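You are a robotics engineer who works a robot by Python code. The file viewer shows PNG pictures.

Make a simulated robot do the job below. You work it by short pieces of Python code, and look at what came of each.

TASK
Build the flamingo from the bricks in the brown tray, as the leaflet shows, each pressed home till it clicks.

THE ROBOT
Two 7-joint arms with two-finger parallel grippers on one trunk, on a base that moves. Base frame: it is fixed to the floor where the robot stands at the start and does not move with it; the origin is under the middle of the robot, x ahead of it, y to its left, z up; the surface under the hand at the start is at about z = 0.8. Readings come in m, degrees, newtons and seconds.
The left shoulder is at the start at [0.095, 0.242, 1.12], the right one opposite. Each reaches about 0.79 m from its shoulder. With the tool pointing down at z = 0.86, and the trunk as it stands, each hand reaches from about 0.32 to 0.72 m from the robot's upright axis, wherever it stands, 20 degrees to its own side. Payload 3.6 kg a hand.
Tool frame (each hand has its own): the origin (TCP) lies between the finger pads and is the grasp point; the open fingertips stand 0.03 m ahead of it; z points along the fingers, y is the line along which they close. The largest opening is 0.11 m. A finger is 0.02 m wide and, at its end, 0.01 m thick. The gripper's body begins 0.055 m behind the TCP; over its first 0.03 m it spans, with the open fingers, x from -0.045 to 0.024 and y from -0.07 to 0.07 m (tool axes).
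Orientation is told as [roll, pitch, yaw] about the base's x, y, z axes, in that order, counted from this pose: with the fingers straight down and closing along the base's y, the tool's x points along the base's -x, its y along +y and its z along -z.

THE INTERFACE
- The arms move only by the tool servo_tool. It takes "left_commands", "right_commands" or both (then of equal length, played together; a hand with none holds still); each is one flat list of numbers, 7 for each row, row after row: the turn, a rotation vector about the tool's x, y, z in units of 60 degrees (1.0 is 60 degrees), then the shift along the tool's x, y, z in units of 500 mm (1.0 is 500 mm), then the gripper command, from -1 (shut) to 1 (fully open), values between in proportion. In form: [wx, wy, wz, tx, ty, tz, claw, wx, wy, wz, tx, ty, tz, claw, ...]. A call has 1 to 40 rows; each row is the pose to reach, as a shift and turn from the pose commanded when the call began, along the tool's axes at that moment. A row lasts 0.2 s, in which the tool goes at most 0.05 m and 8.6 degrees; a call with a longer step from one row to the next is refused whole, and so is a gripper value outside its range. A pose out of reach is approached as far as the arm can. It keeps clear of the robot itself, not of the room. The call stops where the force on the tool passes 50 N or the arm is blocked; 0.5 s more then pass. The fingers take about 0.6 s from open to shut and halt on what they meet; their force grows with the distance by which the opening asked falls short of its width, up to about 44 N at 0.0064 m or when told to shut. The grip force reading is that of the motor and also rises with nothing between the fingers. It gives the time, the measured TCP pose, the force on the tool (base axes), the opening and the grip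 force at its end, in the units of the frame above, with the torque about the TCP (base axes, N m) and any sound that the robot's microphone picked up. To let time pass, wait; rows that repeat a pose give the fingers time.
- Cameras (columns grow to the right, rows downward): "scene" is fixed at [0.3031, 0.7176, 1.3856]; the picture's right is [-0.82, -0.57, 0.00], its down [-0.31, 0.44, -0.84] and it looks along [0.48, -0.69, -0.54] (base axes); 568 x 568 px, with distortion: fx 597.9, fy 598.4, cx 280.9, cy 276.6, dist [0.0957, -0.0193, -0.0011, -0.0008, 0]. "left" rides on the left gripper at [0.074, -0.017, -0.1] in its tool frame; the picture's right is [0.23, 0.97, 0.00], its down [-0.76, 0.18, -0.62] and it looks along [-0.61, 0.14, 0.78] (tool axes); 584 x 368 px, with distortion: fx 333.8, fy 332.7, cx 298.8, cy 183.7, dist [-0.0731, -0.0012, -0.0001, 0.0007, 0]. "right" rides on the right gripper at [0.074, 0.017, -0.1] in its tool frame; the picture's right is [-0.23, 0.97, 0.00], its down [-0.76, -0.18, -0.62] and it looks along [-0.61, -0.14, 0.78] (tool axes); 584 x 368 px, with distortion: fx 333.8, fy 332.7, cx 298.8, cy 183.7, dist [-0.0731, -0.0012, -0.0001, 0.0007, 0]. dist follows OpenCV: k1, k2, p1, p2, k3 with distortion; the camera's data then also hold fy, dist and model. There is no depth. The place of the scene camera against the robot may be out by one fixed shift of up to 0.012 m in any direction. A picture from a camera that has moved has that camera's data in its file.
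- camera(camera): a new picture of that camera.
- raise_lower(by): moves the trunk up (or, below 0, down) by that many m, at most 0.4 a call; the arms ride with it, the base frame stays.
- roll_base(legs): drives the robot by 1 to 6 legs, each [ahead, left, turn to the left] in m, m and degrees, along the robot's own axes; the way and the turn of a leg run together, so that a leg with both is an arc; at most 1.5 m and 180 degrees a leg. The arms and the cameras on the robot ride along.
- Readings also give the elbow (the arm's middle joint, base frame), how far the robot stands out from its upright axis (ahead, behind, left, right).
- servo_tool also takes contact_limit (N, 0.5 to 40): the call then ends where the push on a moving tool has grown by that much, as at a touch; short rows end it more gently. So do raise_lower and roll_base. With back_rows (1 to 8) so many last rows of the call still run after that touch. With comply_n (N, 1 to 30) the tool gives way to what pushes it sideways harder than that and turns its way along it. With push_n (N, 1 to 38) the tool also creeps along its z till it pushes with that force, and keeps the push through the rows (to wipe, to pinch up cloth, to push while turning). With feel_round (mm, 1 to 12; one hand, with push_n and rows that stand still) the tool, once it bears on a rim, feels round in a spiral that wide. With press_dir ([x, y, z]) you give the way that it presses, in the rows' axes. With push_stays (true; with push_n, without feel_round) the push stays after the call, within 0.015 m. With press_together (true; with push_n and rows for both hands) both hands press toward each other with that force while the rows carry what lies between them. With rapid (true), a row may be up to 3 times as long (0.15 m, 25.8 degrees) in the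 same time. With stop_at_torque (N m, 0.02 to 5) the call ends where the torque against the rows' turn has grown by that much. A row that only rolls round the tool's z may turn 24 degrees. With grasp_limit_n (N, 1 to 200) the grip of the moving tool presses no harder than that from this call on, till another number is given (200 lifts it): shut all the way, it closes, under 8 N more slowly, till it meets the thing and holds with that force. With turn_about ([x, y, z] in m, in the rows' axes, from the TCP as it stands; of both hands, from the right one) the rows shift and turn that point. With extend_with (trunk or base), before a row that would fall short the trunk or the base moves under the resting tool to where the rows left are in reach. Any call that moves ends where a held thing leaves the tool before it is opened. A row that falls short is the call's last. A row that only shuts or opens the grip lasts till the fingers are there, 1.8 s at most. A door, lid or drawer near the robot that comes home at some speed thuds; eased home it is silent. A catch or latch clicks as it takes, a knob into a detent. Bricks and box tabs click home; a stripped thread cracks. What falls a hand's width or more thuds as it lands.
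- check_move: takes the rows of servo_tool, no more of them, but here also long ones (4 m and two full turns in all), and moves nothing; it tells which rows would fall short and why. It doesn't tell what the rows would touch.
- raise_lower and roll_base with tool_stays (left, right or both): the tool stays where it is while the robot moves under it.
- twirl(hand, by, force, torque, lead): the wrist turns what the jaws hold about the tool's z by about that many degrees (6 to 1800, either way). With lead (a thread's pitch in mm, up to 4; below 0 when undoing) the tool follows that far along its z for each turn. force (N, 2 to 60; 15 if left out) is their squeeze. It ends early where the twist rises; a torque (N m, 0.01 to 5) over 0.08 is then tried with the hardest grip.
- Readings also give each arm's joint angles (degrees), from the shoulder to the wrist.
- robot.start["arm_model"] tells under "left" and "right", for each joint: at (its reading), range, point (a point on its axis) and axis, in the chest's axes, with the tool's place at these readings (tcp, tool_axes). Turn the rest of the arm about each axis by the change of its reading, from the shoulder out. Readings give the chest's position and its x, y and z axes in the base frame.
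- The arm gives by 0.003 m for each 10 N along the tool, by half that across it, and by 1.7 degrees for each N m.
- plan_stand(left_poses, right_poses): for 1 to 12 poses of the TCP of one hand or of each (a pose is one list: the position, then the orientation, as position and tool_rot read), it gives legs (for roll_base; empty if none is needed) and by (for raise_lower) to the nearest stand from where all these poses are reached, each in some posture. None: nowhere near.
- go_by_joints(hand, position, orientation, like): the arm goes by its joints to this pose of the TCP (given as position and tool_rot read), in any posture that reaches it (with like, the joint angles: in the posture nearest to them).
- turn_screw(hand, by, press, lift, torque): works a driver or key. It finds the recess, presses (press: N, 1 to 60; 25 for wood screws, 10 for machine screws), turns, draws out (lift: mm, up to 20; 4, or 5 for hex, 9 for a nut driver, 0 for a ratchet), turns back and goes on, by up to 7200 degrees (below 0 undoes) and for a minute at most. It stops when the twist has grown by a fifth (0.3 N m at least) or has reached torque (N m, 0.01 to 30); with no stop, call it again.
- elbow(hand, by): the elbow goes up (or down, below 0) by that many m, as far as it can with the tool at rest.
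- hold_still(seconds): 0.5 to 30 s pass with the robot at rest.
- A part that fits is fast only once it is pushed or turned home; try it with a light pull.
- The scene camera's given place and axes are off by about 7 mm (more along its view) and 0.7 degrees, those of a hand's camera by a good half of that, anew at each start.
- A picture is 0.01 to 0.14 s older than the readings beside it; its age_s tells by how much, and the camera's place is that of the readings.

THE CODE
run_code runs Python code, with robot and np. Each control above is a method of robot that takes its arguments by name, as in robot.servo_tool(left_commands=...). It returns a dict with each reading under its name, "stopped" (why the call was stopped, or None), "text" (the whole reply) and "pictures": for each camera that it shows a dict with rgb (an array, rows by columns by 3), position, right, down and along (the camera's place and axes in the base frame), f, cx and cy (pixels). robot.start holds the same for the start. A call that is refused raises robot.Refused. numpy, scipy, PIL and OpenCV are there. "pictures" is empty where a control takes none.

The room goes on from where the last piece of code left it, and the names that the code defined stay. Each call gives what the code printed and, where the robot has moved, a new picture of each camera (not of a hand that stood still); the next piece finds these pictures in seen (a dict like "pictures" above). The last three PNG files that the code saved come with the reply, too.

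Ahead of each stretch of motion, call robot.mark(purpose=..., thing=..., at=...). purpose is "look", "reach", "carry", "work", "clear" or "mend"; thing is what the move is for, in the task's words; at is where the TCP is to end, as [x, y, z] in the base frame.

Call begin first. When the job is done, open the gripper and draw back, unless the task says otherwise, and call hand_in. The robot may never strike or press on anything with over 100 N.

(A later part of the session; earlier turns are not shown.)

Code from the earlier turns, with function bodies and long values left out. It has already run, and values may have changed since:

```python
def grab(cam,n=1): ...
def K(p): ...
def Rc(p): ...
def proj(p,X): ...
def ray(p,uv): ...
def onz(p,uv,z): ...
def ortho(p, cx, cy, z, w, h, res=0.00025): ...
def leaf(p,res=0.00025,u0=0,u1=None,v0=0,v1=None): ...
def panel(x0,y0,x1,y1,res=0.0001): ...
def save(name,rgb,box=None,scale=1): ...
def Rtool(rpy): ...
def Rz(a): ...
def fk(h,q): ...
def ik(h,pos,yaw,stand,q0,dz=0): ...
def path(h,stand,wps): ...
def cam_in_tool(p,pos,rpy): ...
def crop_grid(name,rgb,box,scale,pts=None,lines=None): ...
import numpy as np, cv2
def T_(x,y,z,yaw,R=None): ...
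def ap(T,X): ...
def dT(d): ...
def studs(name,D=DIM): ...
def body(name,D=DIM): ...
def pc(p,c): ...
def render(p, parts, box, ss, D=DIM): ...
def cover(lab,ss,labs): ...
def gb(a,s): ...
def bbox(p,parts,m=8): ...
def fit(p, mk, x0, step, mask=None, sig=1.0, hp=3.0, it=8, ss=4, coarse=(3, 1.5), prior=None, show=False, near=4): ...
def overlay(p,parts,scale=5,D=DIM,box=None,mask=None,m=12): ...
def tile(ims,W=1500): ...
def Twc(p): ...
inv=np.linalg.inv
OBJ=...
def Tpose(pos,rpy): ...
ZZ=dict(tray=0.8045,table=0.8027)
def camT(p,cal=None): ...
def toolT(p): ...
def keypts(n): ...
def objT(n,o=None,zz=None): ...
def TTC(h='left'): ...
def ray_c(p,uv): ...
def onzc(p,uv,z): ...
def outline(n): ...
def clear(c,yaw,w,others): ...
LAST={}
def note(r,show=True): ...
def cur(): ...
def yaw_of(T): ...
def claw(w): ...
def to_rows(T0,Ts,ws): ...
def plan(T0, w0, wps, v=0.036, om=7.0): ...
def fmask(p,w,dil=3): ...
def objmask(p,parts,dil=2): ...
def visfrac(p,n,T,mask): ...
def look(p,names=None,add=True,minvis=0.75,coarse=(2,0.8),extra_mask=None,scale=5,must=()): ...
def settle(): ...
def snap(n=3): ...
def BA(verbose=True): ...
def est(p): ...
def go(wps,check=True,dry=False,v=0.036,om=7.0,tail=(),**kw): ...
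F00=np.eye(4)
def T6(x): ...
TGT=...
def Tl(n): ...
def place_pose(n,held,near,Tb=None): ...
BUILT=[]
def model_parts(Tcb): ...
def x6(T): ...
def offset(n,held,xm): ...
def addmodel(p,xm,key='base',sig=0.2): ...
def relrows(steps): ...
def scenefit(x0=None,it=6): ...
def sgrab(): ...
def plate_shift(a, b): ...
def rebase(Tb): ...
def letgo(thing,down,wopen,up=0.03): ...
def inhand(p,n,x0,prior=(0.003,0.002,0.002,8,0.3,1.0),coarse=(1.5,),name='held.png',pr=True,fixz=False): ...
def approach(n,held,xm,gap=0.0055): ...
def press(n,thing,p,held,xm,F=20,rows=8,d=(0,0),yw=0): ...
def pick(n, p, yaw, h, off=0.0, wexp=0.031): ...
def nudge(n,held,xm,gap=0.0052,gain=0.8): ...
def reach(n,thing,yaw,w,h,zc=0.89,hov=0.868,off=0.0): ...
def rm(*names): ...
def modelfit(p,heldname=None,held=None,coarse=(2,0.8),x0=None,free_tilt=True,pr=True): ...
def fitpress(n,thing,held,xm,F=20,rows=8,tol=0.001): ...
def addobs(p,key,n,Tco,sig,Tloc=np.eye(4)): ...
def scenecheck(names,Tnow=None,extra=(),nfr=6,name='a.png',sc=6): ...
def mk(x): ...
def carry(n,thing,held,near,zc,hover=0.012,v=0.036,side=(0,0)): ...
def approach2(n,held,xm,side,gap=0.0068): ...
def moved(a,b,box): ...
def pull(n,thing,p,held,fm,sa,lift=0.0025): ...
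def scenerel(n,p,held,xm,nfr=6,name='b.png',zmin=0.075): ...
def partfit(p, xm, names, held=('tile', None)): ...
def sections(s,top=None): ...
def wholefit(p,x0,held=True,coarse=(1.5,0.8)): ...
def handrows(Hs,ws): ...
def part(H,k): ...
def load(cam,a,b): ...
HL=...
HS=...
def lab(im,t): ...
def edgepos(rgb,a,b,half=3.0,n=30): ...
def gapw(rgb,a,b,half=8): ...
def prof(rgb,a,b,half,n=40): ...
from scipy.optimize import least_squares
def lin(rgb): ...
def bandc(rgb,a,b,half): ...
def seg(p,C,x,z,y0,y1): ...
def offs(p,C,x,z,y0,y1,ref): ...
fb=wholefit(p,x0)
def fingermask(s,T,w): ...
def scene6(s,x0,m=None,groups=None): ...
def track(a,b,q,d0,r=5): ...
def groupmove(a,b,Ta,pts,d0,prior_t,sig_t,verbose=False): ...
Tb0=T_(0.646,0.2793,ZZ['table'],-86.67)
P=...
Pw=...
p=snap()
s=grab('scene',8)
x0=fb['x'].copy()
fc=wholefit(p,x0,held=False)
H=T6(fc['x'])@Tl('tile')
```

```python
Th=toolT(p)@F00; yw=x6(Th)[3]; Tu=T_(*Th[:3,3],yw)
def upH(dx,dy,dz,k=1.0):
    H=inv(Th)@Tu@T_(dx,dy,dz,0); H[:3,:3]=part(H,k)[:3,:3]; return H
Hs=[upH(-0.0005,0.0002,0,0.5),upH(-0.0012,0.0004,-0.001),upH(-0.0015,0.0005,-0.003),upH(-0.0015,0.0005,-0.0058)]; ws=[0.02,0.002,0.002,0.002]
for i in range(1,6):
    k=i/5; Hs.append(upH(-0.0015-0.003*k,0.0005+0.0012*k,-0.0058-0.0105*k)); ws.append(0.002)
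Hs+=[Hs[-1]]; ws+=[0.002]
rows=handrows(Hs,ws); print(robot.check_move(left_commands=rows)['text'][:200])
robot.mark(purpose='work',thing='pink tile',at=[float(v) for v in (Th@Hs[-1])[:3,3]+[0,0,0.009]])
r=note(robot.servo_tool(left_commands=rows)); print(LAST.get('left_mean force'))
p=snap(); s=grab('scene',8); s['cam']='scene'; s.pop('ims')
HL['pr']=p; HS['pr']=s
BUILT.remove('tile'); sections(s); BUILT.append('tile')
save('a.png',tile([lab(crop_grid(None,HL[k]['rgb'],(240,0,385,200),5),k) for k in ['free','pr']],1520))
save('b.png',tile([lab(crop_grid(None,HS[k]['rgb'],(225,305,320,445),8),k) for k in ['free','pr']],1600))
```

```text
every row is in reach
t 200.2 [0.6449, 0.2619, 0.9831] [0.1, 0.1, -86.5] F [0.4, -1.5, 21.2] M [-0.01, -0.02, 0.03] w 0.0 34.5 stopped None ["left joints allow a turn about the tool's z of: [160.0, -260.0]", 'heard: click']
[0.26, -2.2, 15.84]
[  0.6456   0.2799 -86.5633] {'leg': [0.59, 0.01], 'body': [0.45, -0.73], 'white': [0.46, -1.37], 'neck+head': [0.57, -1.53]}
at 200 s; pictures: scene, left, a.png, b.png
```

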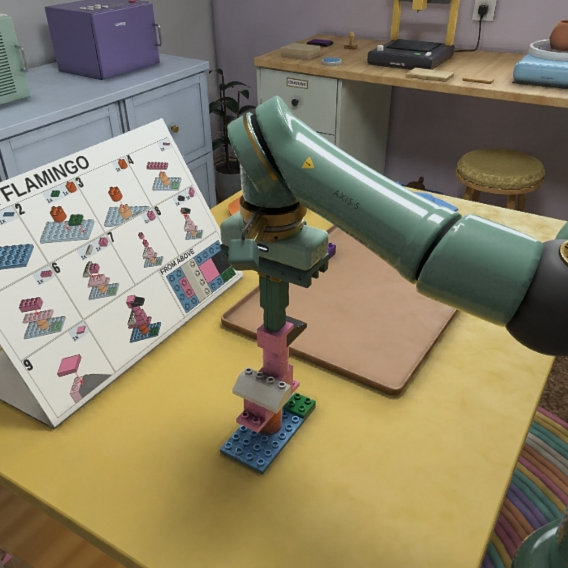

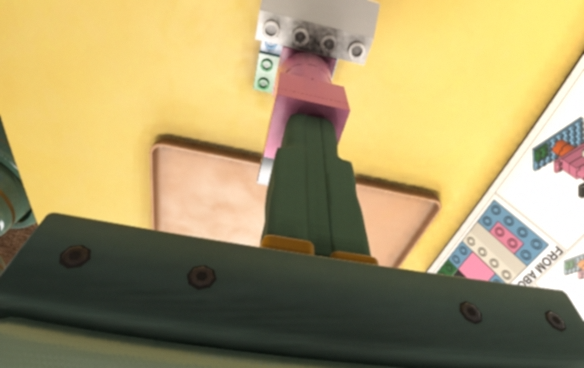

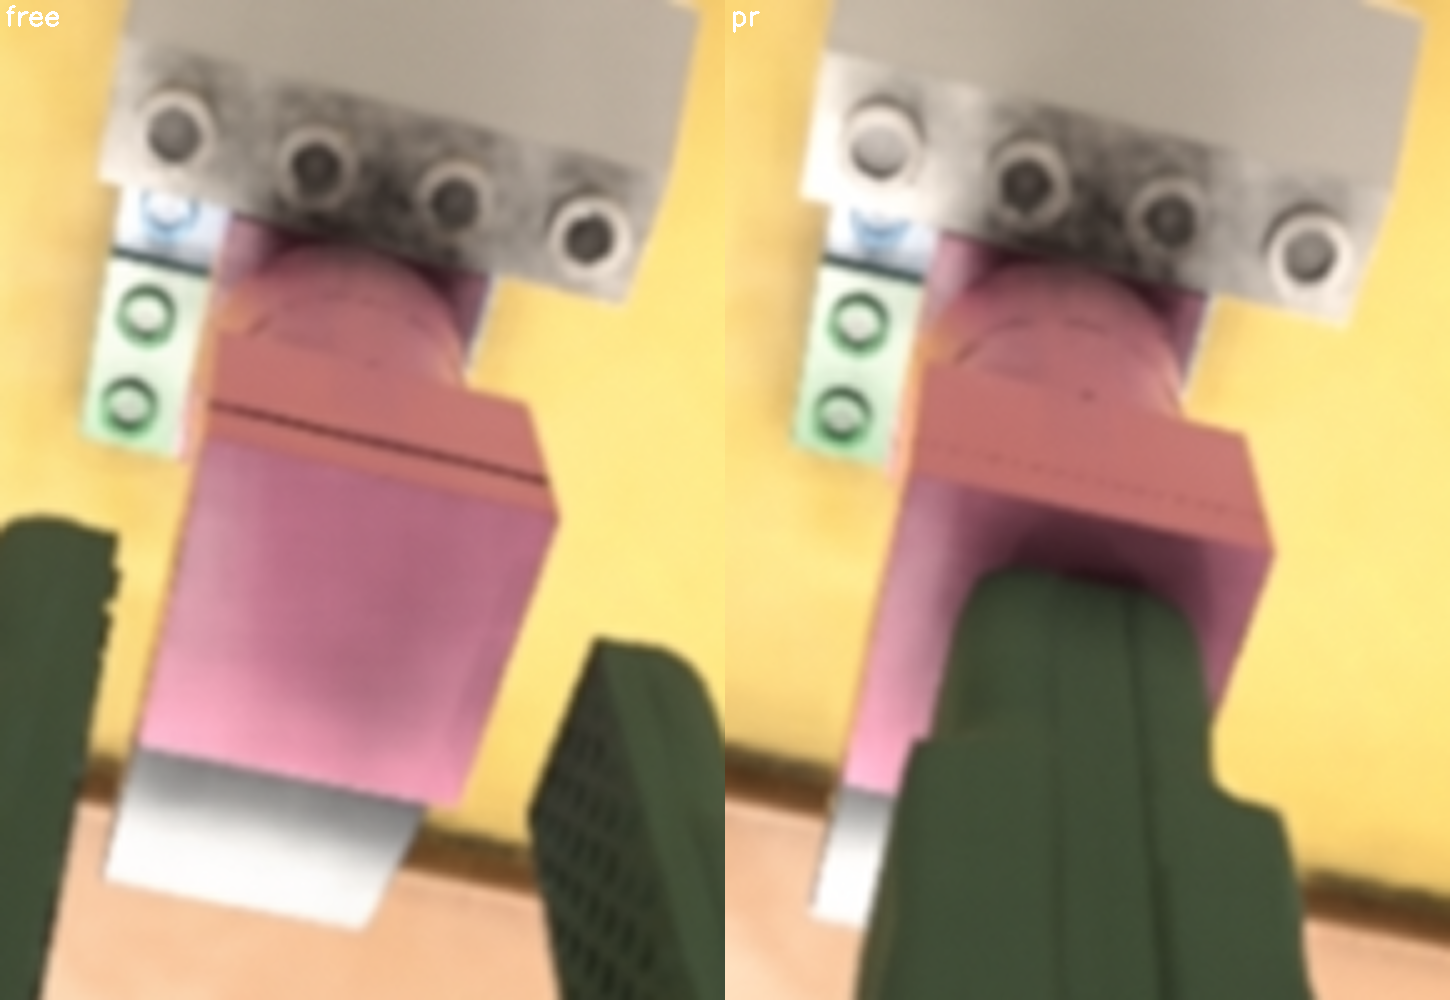

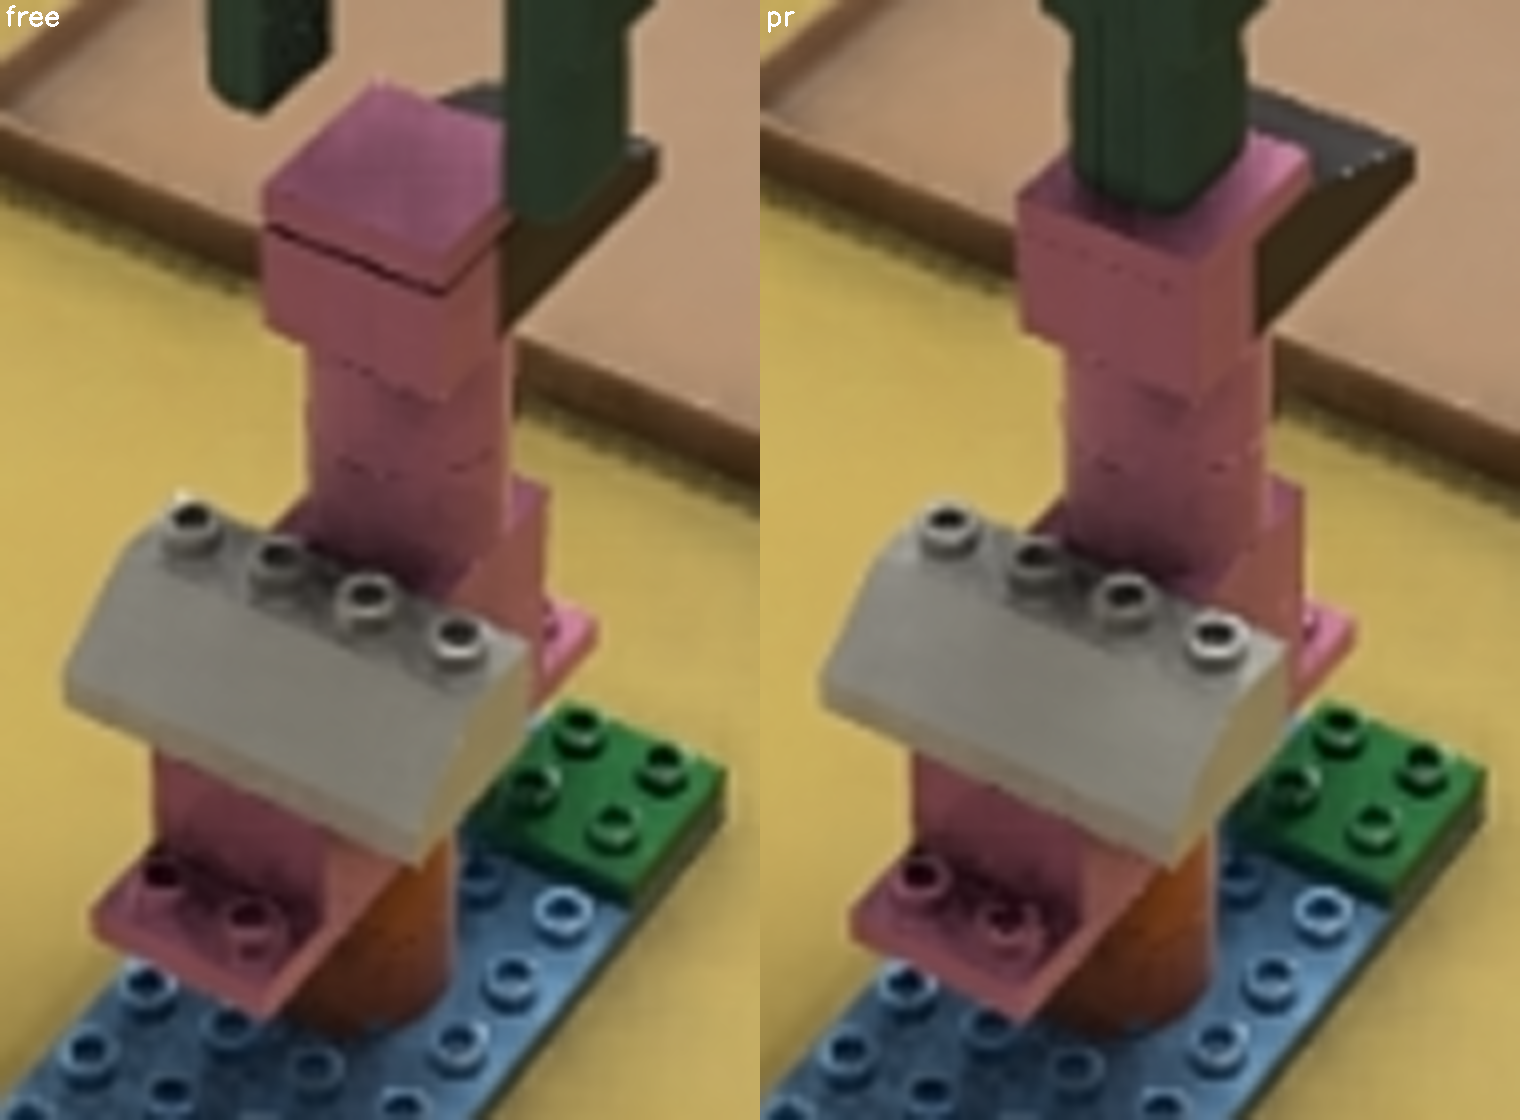

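```python
TGT['tile']=(16,0,147.2,0)
x0=fc['x'].copy(); x0[2]+=0.007; x0[0]+=0.001
Cj=inv(TTC())@F00
m=p['mask'].copy()
g=p['rgb']; dark=((g[...,1]>g[...,0])&(g.mean(-1)<90)).astype(np.uint8); dark[:105]=0
m&=~(cv2.dilate(dark,np.ones((13,13),np.uint8))>0); p['mask']=m
fd=wholefit(p,x0,held=False)
print('model in world',x6(toolT(p)@F00@T6(fd['x'])).round(4),' hand',x6(toolT(p)@F00).round(4))
xw=groupmove(HS['free'],s,T_(0.6456,0.2799,ZZ['table'],-86.57),Pw,np.array([-0.3,0.3]),np.array([0,0,0.0]),np.array([0.0005,0.0005,0.0005]))
s=grab('scene',16); s['cam']='scene'; s.pop('ims')
im=crop_grid(None,np.clip(s['rgb']*1.5,0,255),(228,385,305,445),14)
save('a.png',fd['im']); save('b.png',im)
```

```text
whole [ -17.46   -1.22 -184.74] [-0.08 -0.13  0.67] q 0.35
model in world [  0.6449   0.2788   0.7967 -86.5172   0.158    0.7951]  hand [  0.6463   0.261    0.9814 -86.4359   0.2881   0.1233]
14 pts t mm [-0.15 -0.14  0.16] yaw,roll,pitch [ 0.02 -0.2  -0.26] +- [0.09 0.11 0.12] rms px 0.11
at 200 s; pictures: a.png, b.png
```

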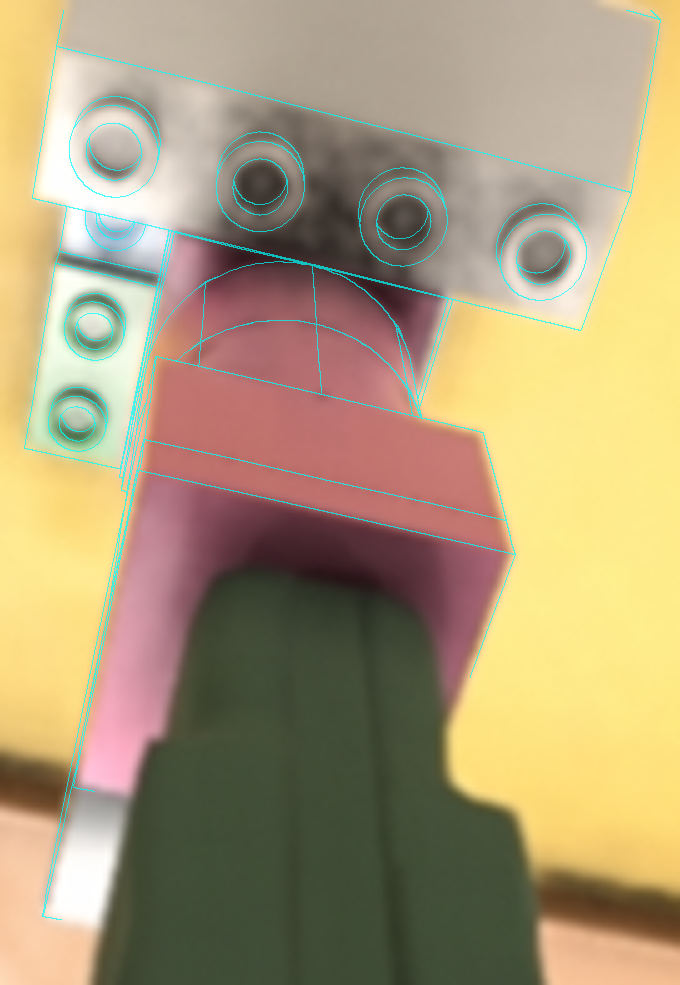

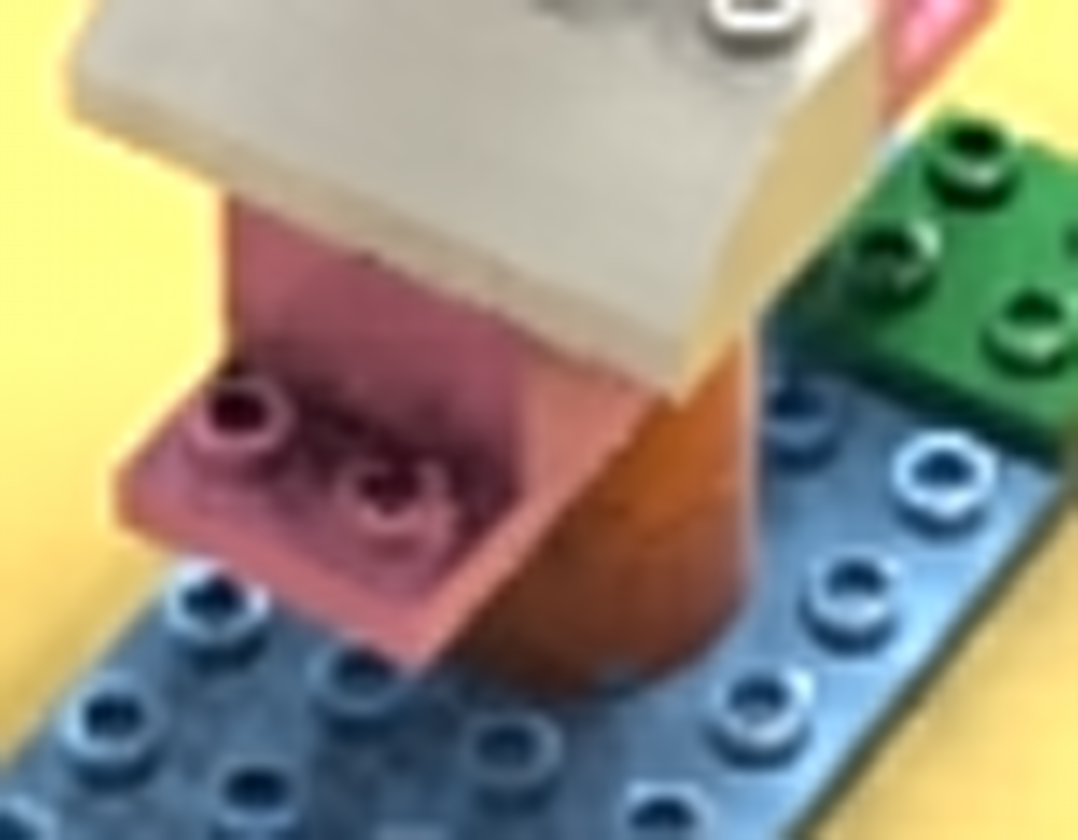

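```python
robot.mark(purpose='work',thing='flamingo',at=[0.645,0.263,0.983])
r=note(robot.servo_tool(left_commands=relrows([(-0.0007,0.0001,-0.0008,0,0.002),(-0.0014,0.0002,-0.0016,0,0.002),(-0.0014,0.0002,-0.0016,0,0.002)])))
p=snap(); s=grab('scene',8); s['cam']='scene'; s.pop('ims')
HL['pr2']=p; HS['pr2']=s
BUILT.remove('tile'); sections(s); BUILT.append('tile')
xw=groupmove(HS['pr'],s,T_(0.6456,0.2799,ZZ['table'],-86.57),Pw,np.array([-0.2,0.2]),np.array([0,0,0.0]),np.array([0.0005,0.0005,0.0005]))
p['mask']=p['mask']&m; fe=wholefit(p,fd['x'],held=False)
print('model in world',x6(toolT(p)@F00@T6(fe['x'])).round(4),' hand',x6(toolT(p)@F00).round(4))
save('a.png',tile([lab(crop_grid(None,HL[k]['rgb'],(240,0,385,200),5),k) for k in ['pr','pr2']],1520))
save('b.png',tile([lab(crop_grid(None,HS[k]['rgb'],(225,305,320,445),8),k) for k in ['pr','pr2']],1600))
```

```text
t 200.9 [0.6449, 0.2624, 0.9831] [0.5, -0.1, -86.5] F [-0.3, -2.5, 25.6] M [-0.04, 0.0, 0.01] w 0.0 33.5 stopped None ["left joints allow a turn about the tool's z of: [160.0, -260.0]"]
[  0.6456   0.2799 -86.5598] {'leg': [0.57, -0.01], 'body': [0.39, -0.67], 'white': [0.4, -1.17], 'neck+head': [0.68, -1.51]}
14 pts t mm [ 0.22  0.06 -0.11] yaw,roll,pitch [-0.01 -0.02 -0.19] +- [0.09 0.11 0.11] rms px 0.06
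whole [ -17.41   -1.64 -184.64] [ 0.04 -0.29  0.69] q 0.35
model in world [  0.6443   0.2789   0.7973 -86.403   -0.014    0.6672]  hand [  0.6461   0.2617   0.982  -86.4502   0.2756  -0.0204]
at 201 s; pictures: scene, a.png, b.png
```

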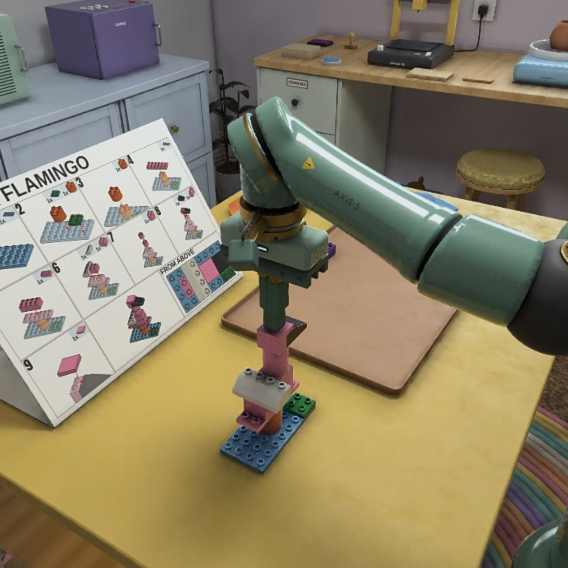

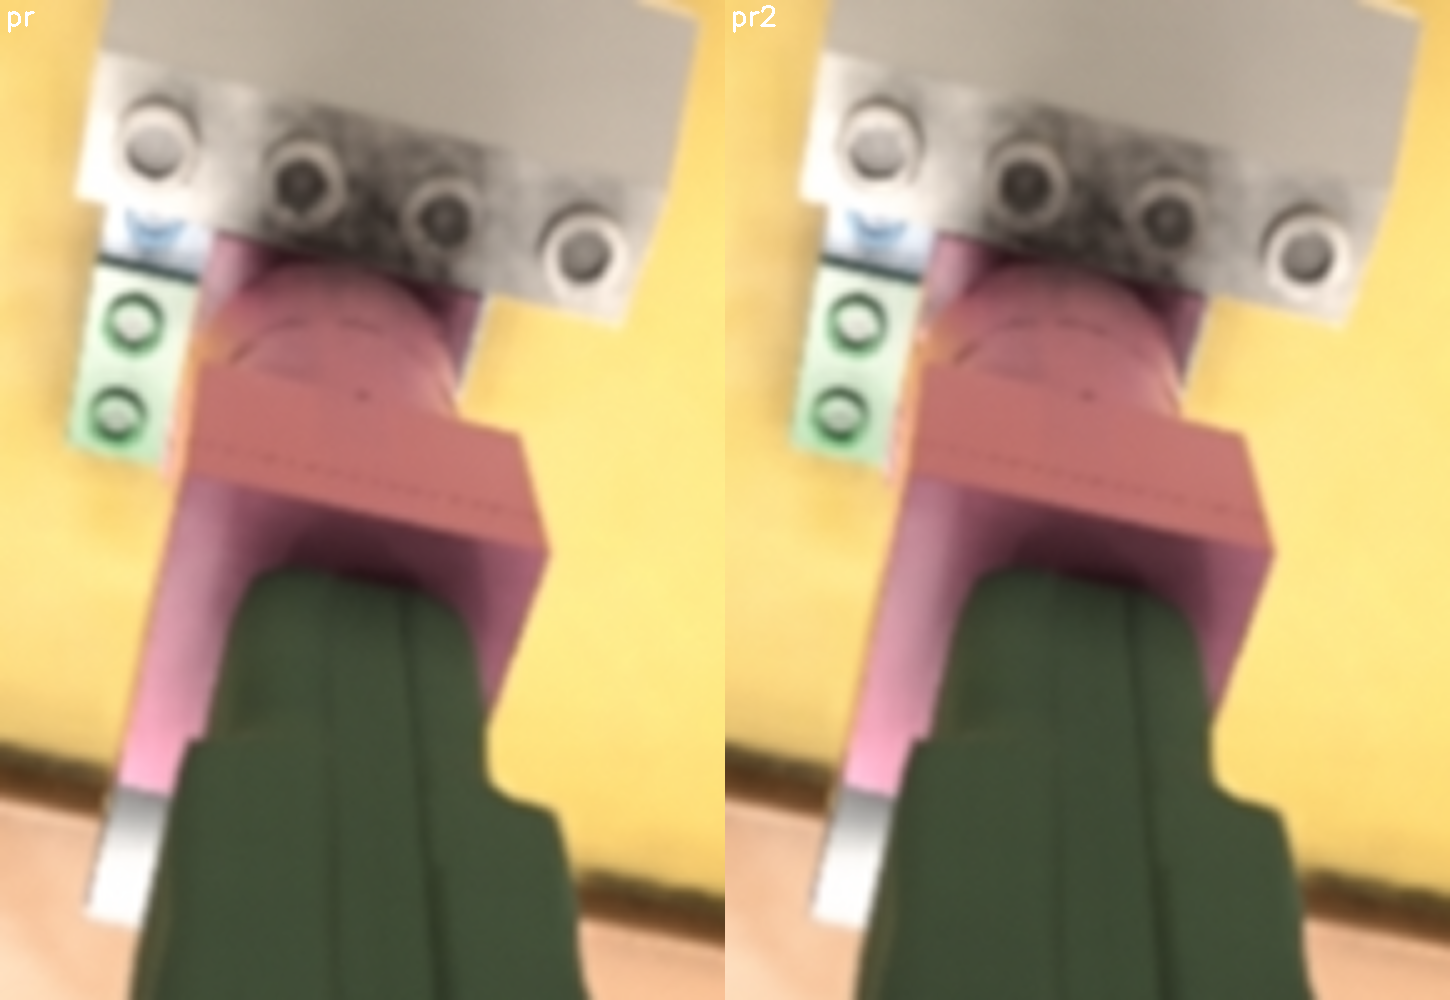

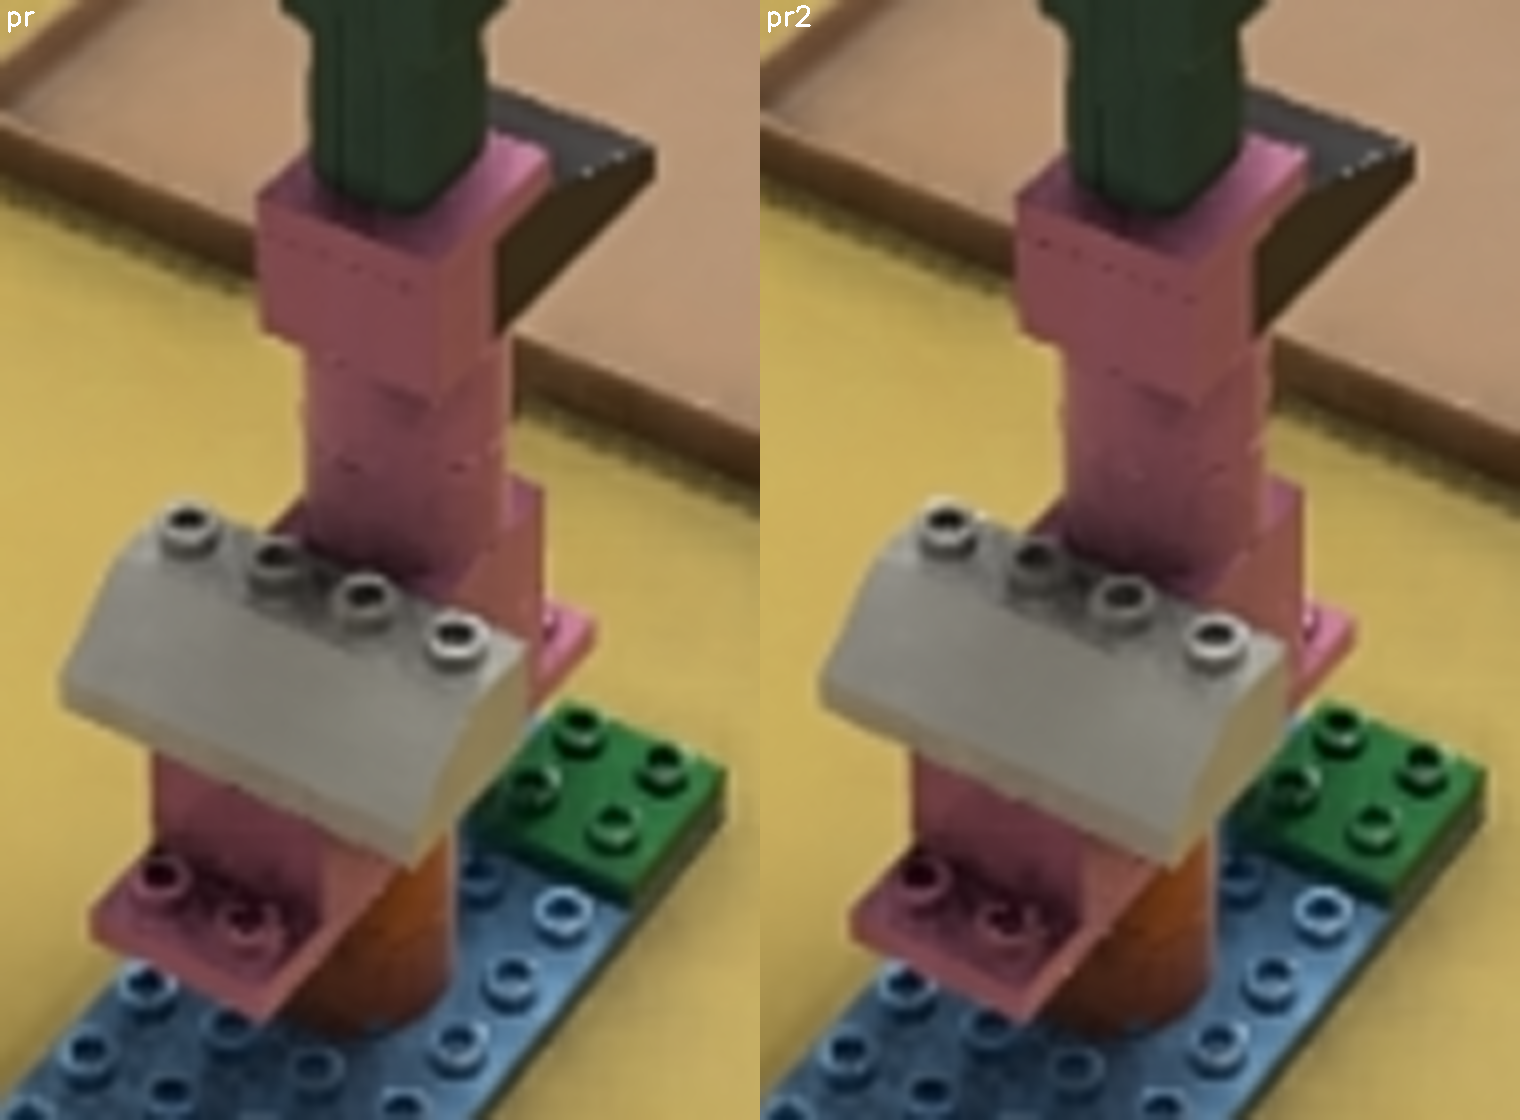

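```python
Th=toolT(p)@F00
st=[(0.0016,-0.0006,0.0053,0,0.002),(0.0032,-0.0012,0.0107,0,0.002),(0.0032,-0.0012,0.020,0,0.002)]
goal=Th[:3,:3].T@(np.array([0.52,0.15,1.09])-Th[:3,3])
P0=np.array(st[-1][:3]); P1=P0+[0,0,0.07]; P2=goal
for t,w in zip([0.14,0.30,0.46,0.61,0.75,0.87,0.96,1.0],[0.02,0.045,0.07,0.095,0.11,0.11,0.11,0.11]):
    q=(1-t)**2*P0+2*t*(1-t)*P1+t*t*P2; st.append((*q,0,w))
print(np.linalg.norm(np.diff(np.array(st)[:,:3],axis=0),axis=1).round(3))
rows=relrows(st); c=robot.check_move(left_commands=rows); print(c['text'][:200])
assert 'every row is in reach' in c['text']
robot.mark(purpose='clear',thing='flamingo',at=[0.52,0.15,1.09])
r=note(robot.servo_tool(left_commands=rows))
s=grab('scene',16); s['cam']='scene'; s.pop('ims'); HS['end']=s
sections(s)
f=scene6(s,np.r_[0.6456,0.2799,ZZ['table'],-86.56,0,0]); print(f['x'].round(4),f['q'])
parts=model_parts(inv(camT(s))@T6(f['x'])); box=tuple(bbox(s,parts,10))
save('a.png',tile([crop_grid(None,np.clip(s['rgb']*1.15,0,255),box,7),overlay(s,parts,7,box=box)],2000))
save('b.png',crop_grid(None,s['rgb'],(0,110,260,440),5))
```

```text
[0.006 0.009 0.019 0.022 0.026 0.029 0.033 0.033 0.028 0.013]
every row is in reach
t 203.5 [0.5196, 0.1538, 1.0795] [-0.1, 0.1, -86.4] F [-0.9, 0.8, -0.7] M [-0.02, -0.02, 0.03] w 0.1096 0.1 stopped None ["left joints allow a turn about the tool's z of: [160.0, -200.0]"]
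[  0.6455   0.2801 -86.5542] {'leg': [0.37, -0.04], 'body': [0.2, -0.63], 'white': [0.23, -1.35], 'neck+head': [0.25, -1.29]}
[  0.6446   0.2814   0.7984 -86.3264   0.0897   0.5003] 0.30080629828126776
at 204 s; pictures: scene, left, a.png, b.png
```

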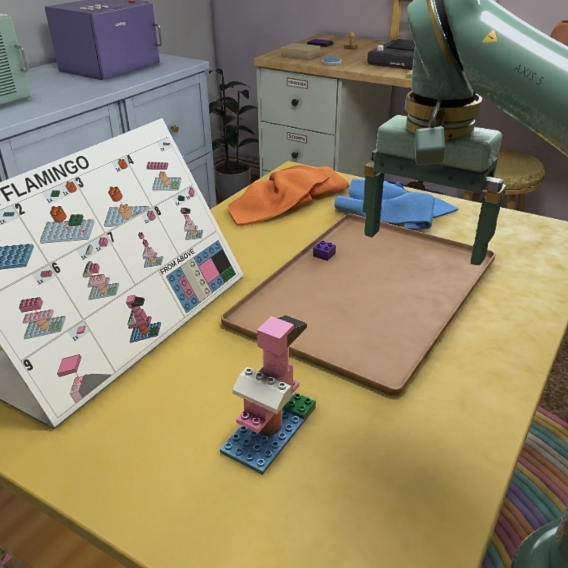

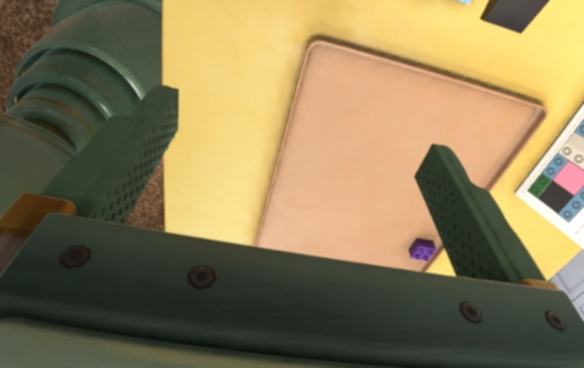

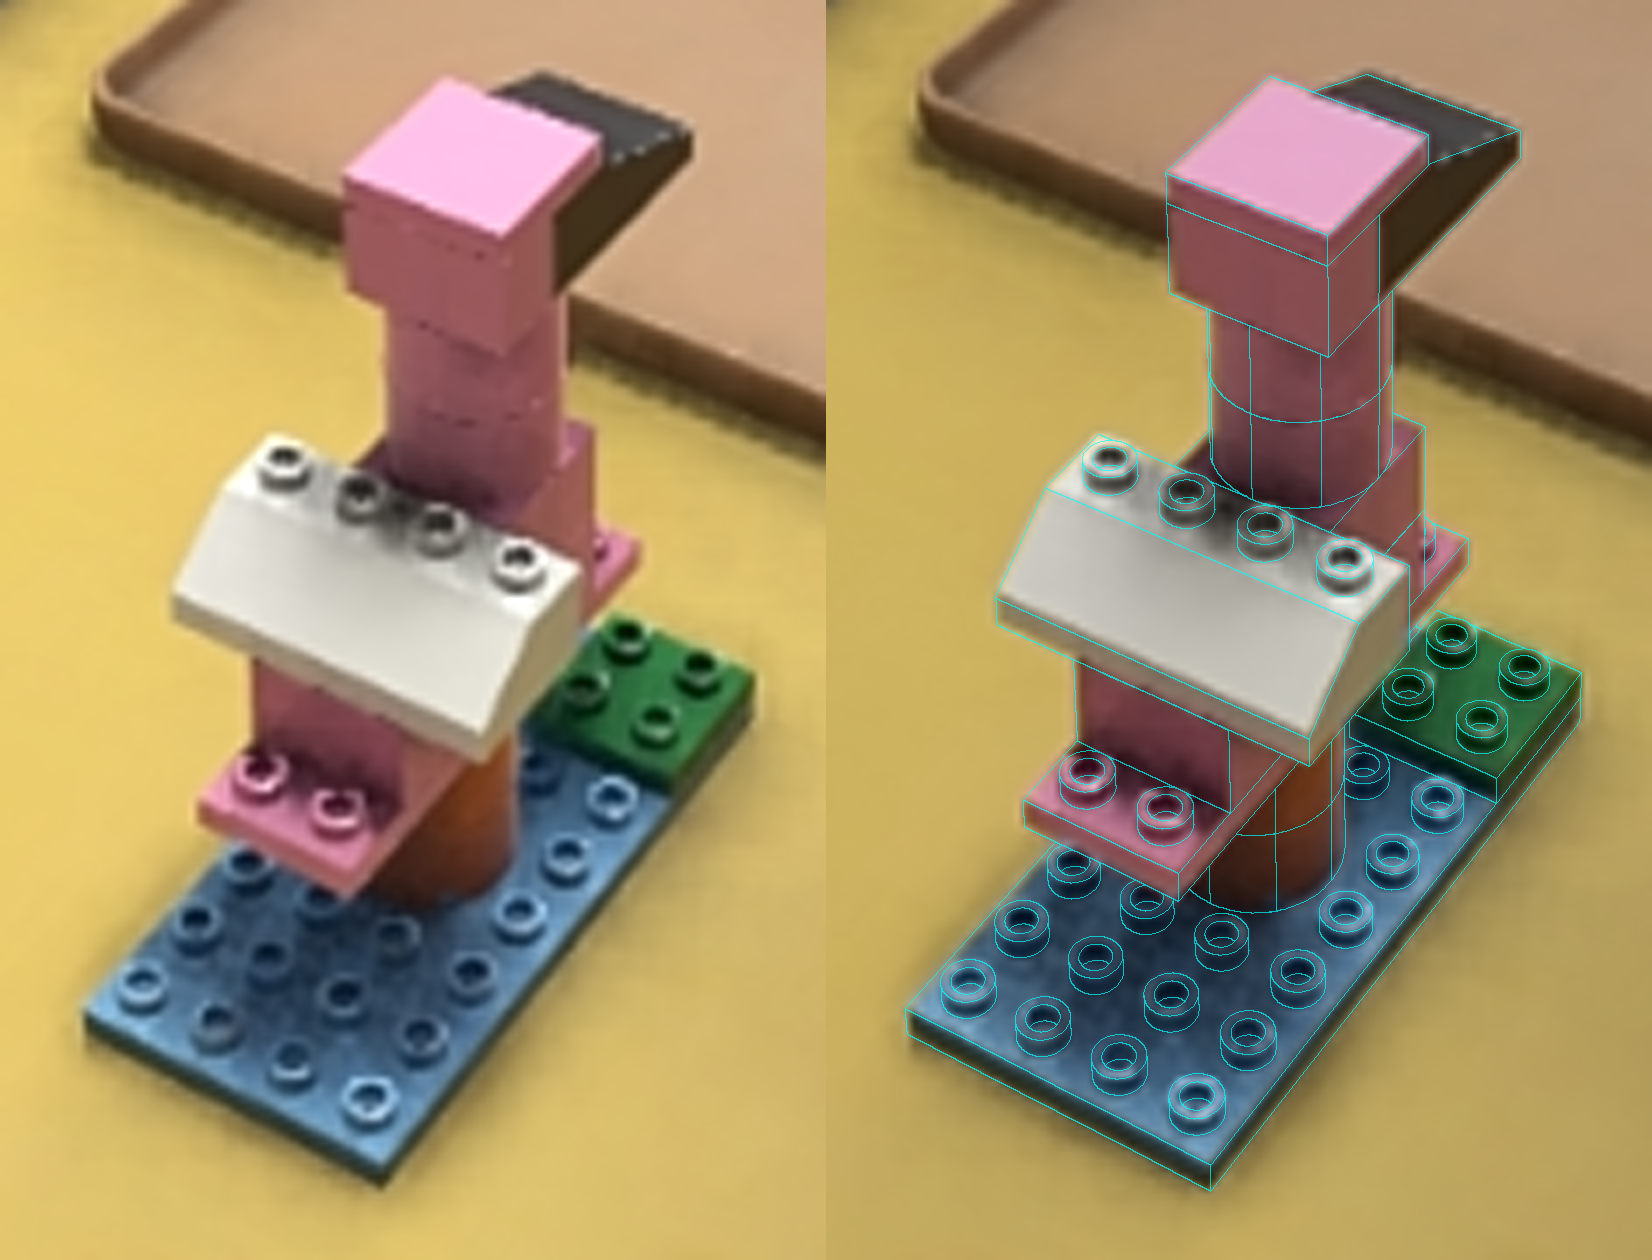

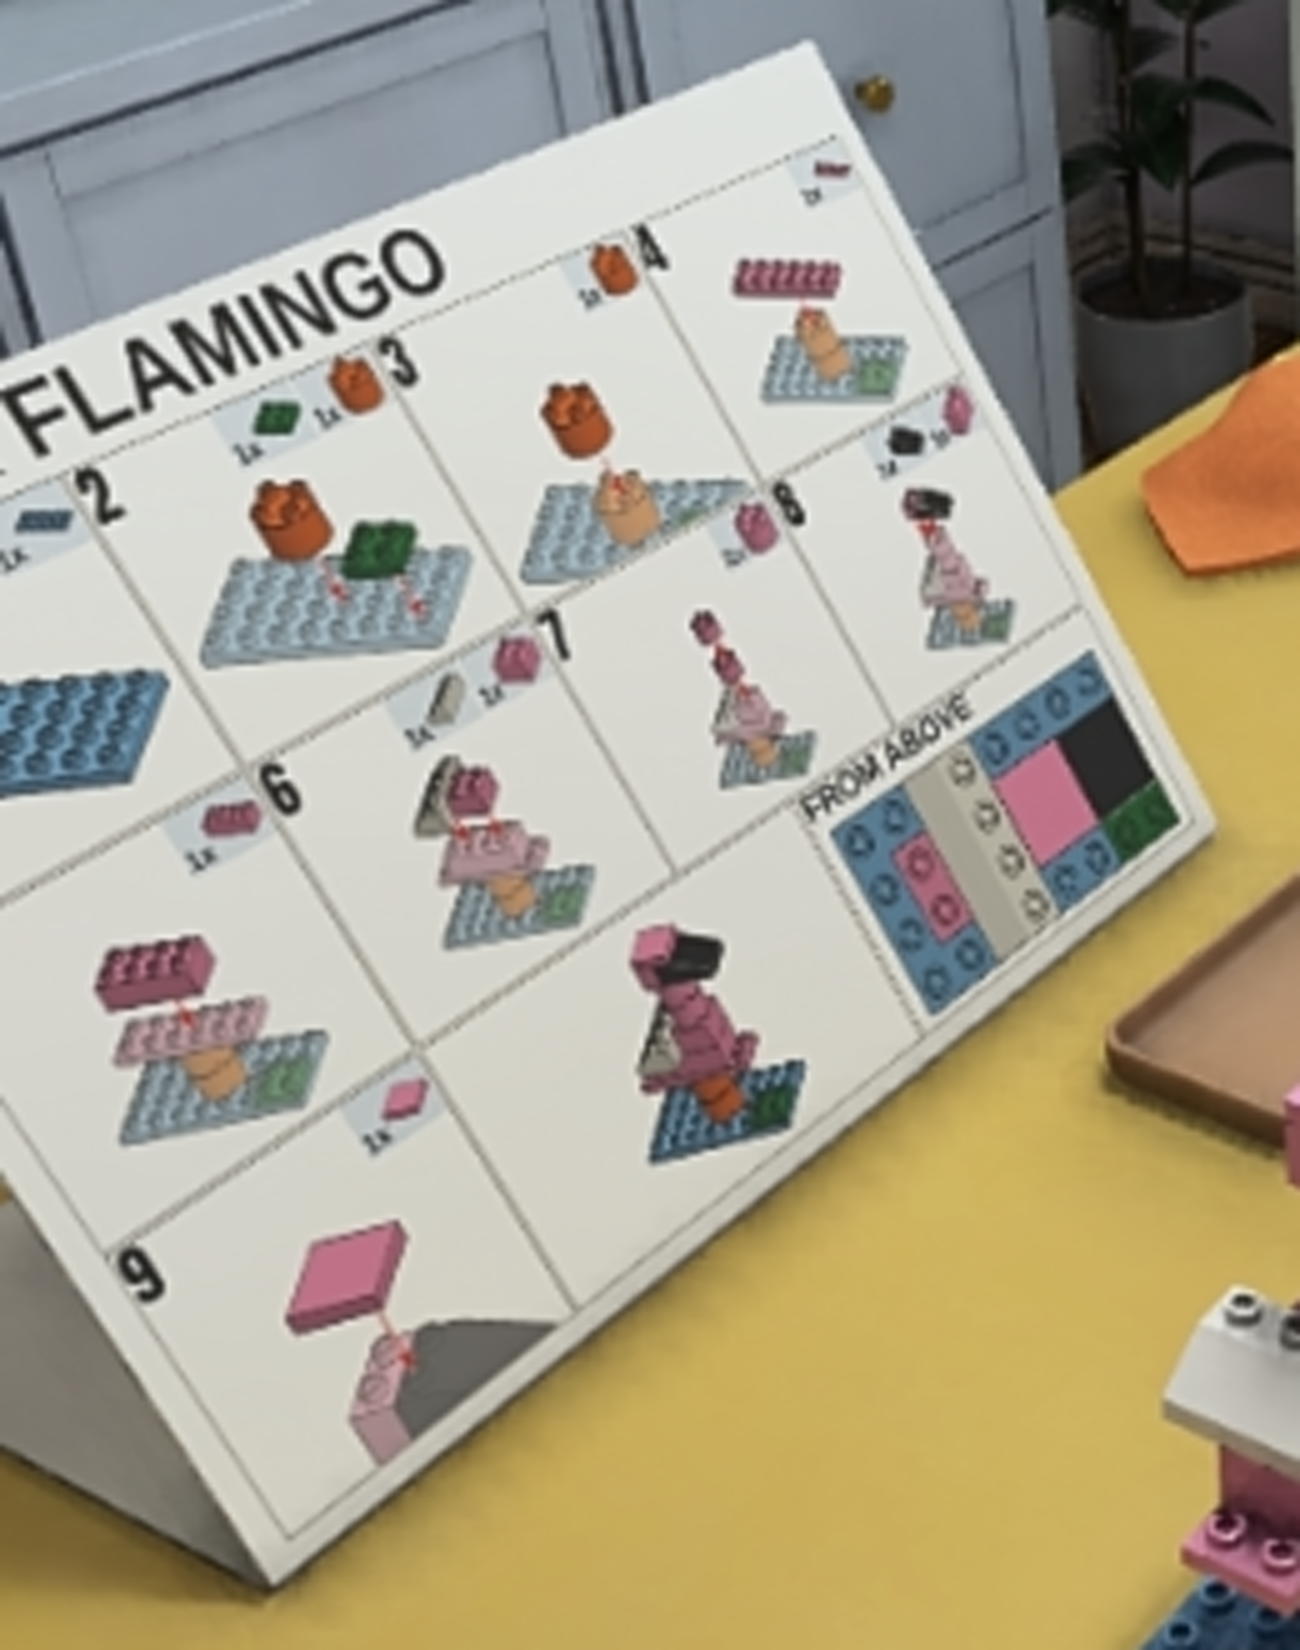

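View leafr.png

```text
The path leafr.png is not an absolute path, it should start with `/`. Maybe you meant /leafr.png?
```

```python
s0=np.asarray(robot.start['pictures']['scene']['rgb']).astype(np.float32)
save('a.png',tile([crop_grid(None,s0,(0,100,568,568),1.6),crop_grid(None,s['rgb'],(0,100,568,568),1.6)],2000))
save('b.png',crop_grid(None,255*(np.clip(s['rgb'],0,255)/255)**0.6,(252,310,314,372),16))
OBJ['base']=[0.6455,0.2801,-86.55]
f=scenecheck(['green','p26','white','b12','black','tile'],name=None)
print(LAST['left_grip_width'],LAST['right_grip_width'])
```

```text
scene: base [  0.6452   0.2799 -86.6521] dz mm {'green': 0.1, 'p26': 1.0, 'white': 1.11, 'b12': 1.77, 'black': 1.01, 'tile': 0.85} q 0.3
0.1096 0.1101
at 204 s; pictures: a.png, b.png
```

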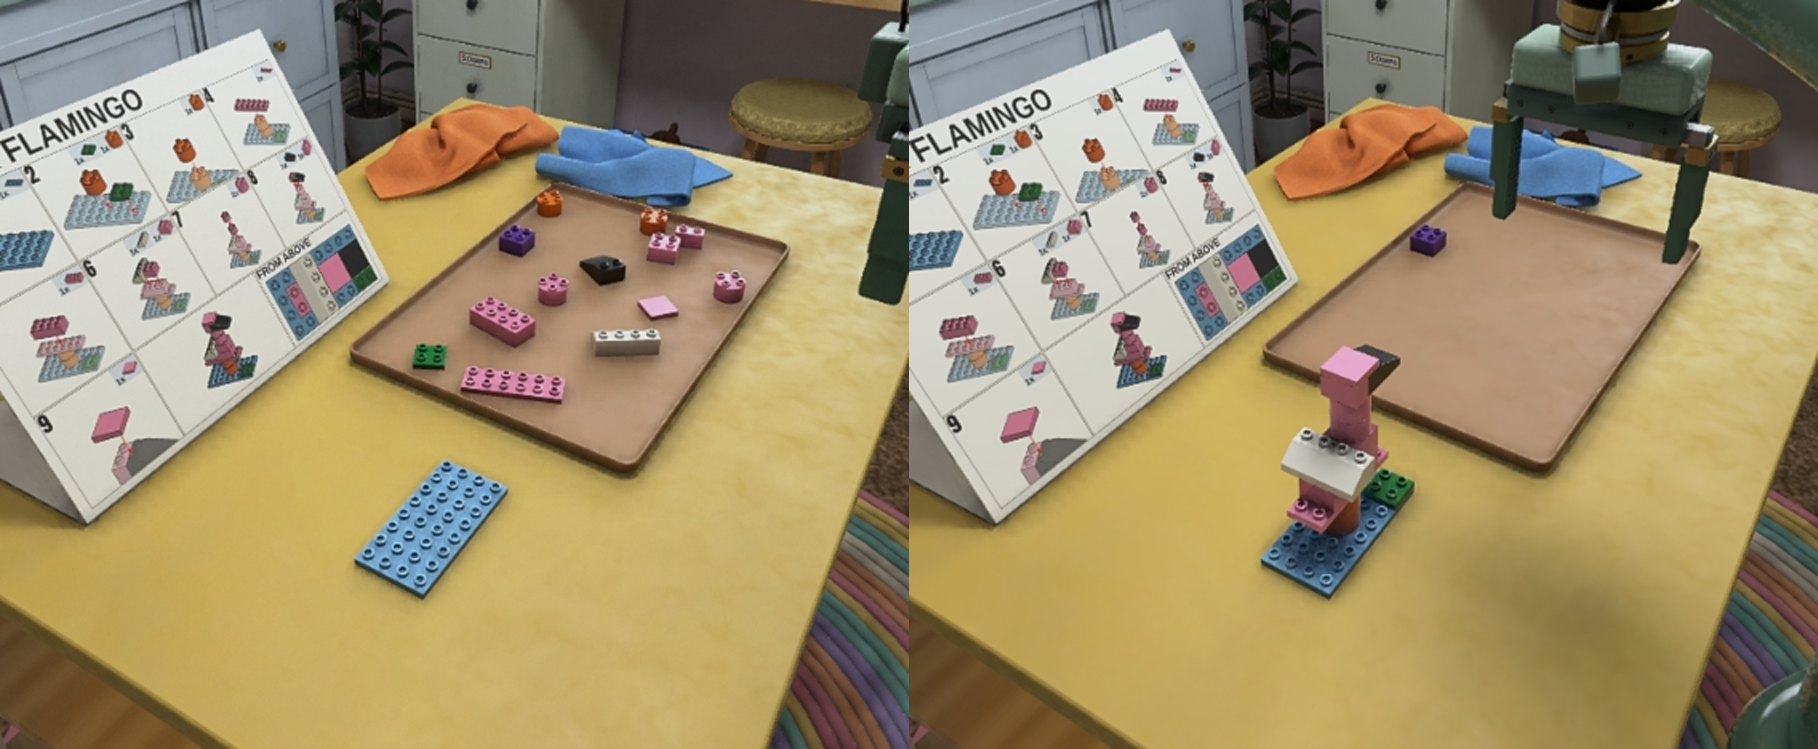

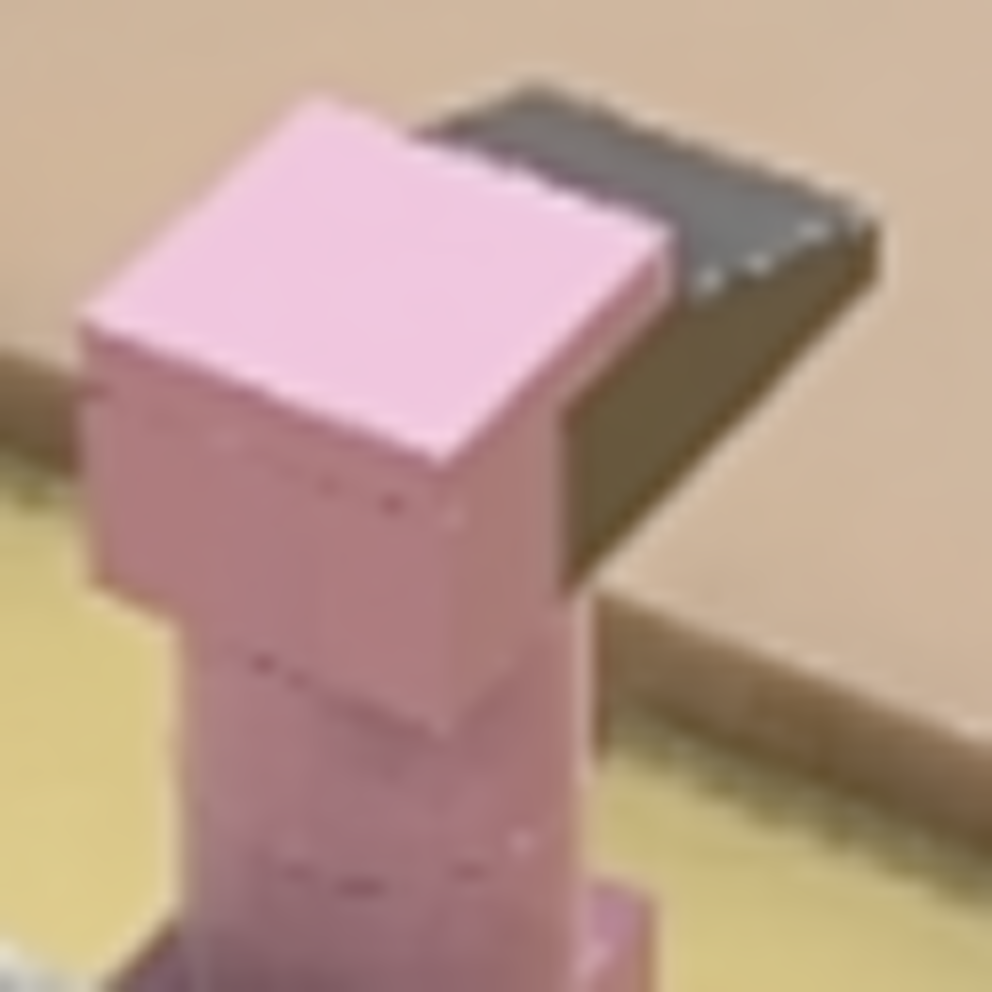

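Request:
hand_in()

```text
Handed in.
```

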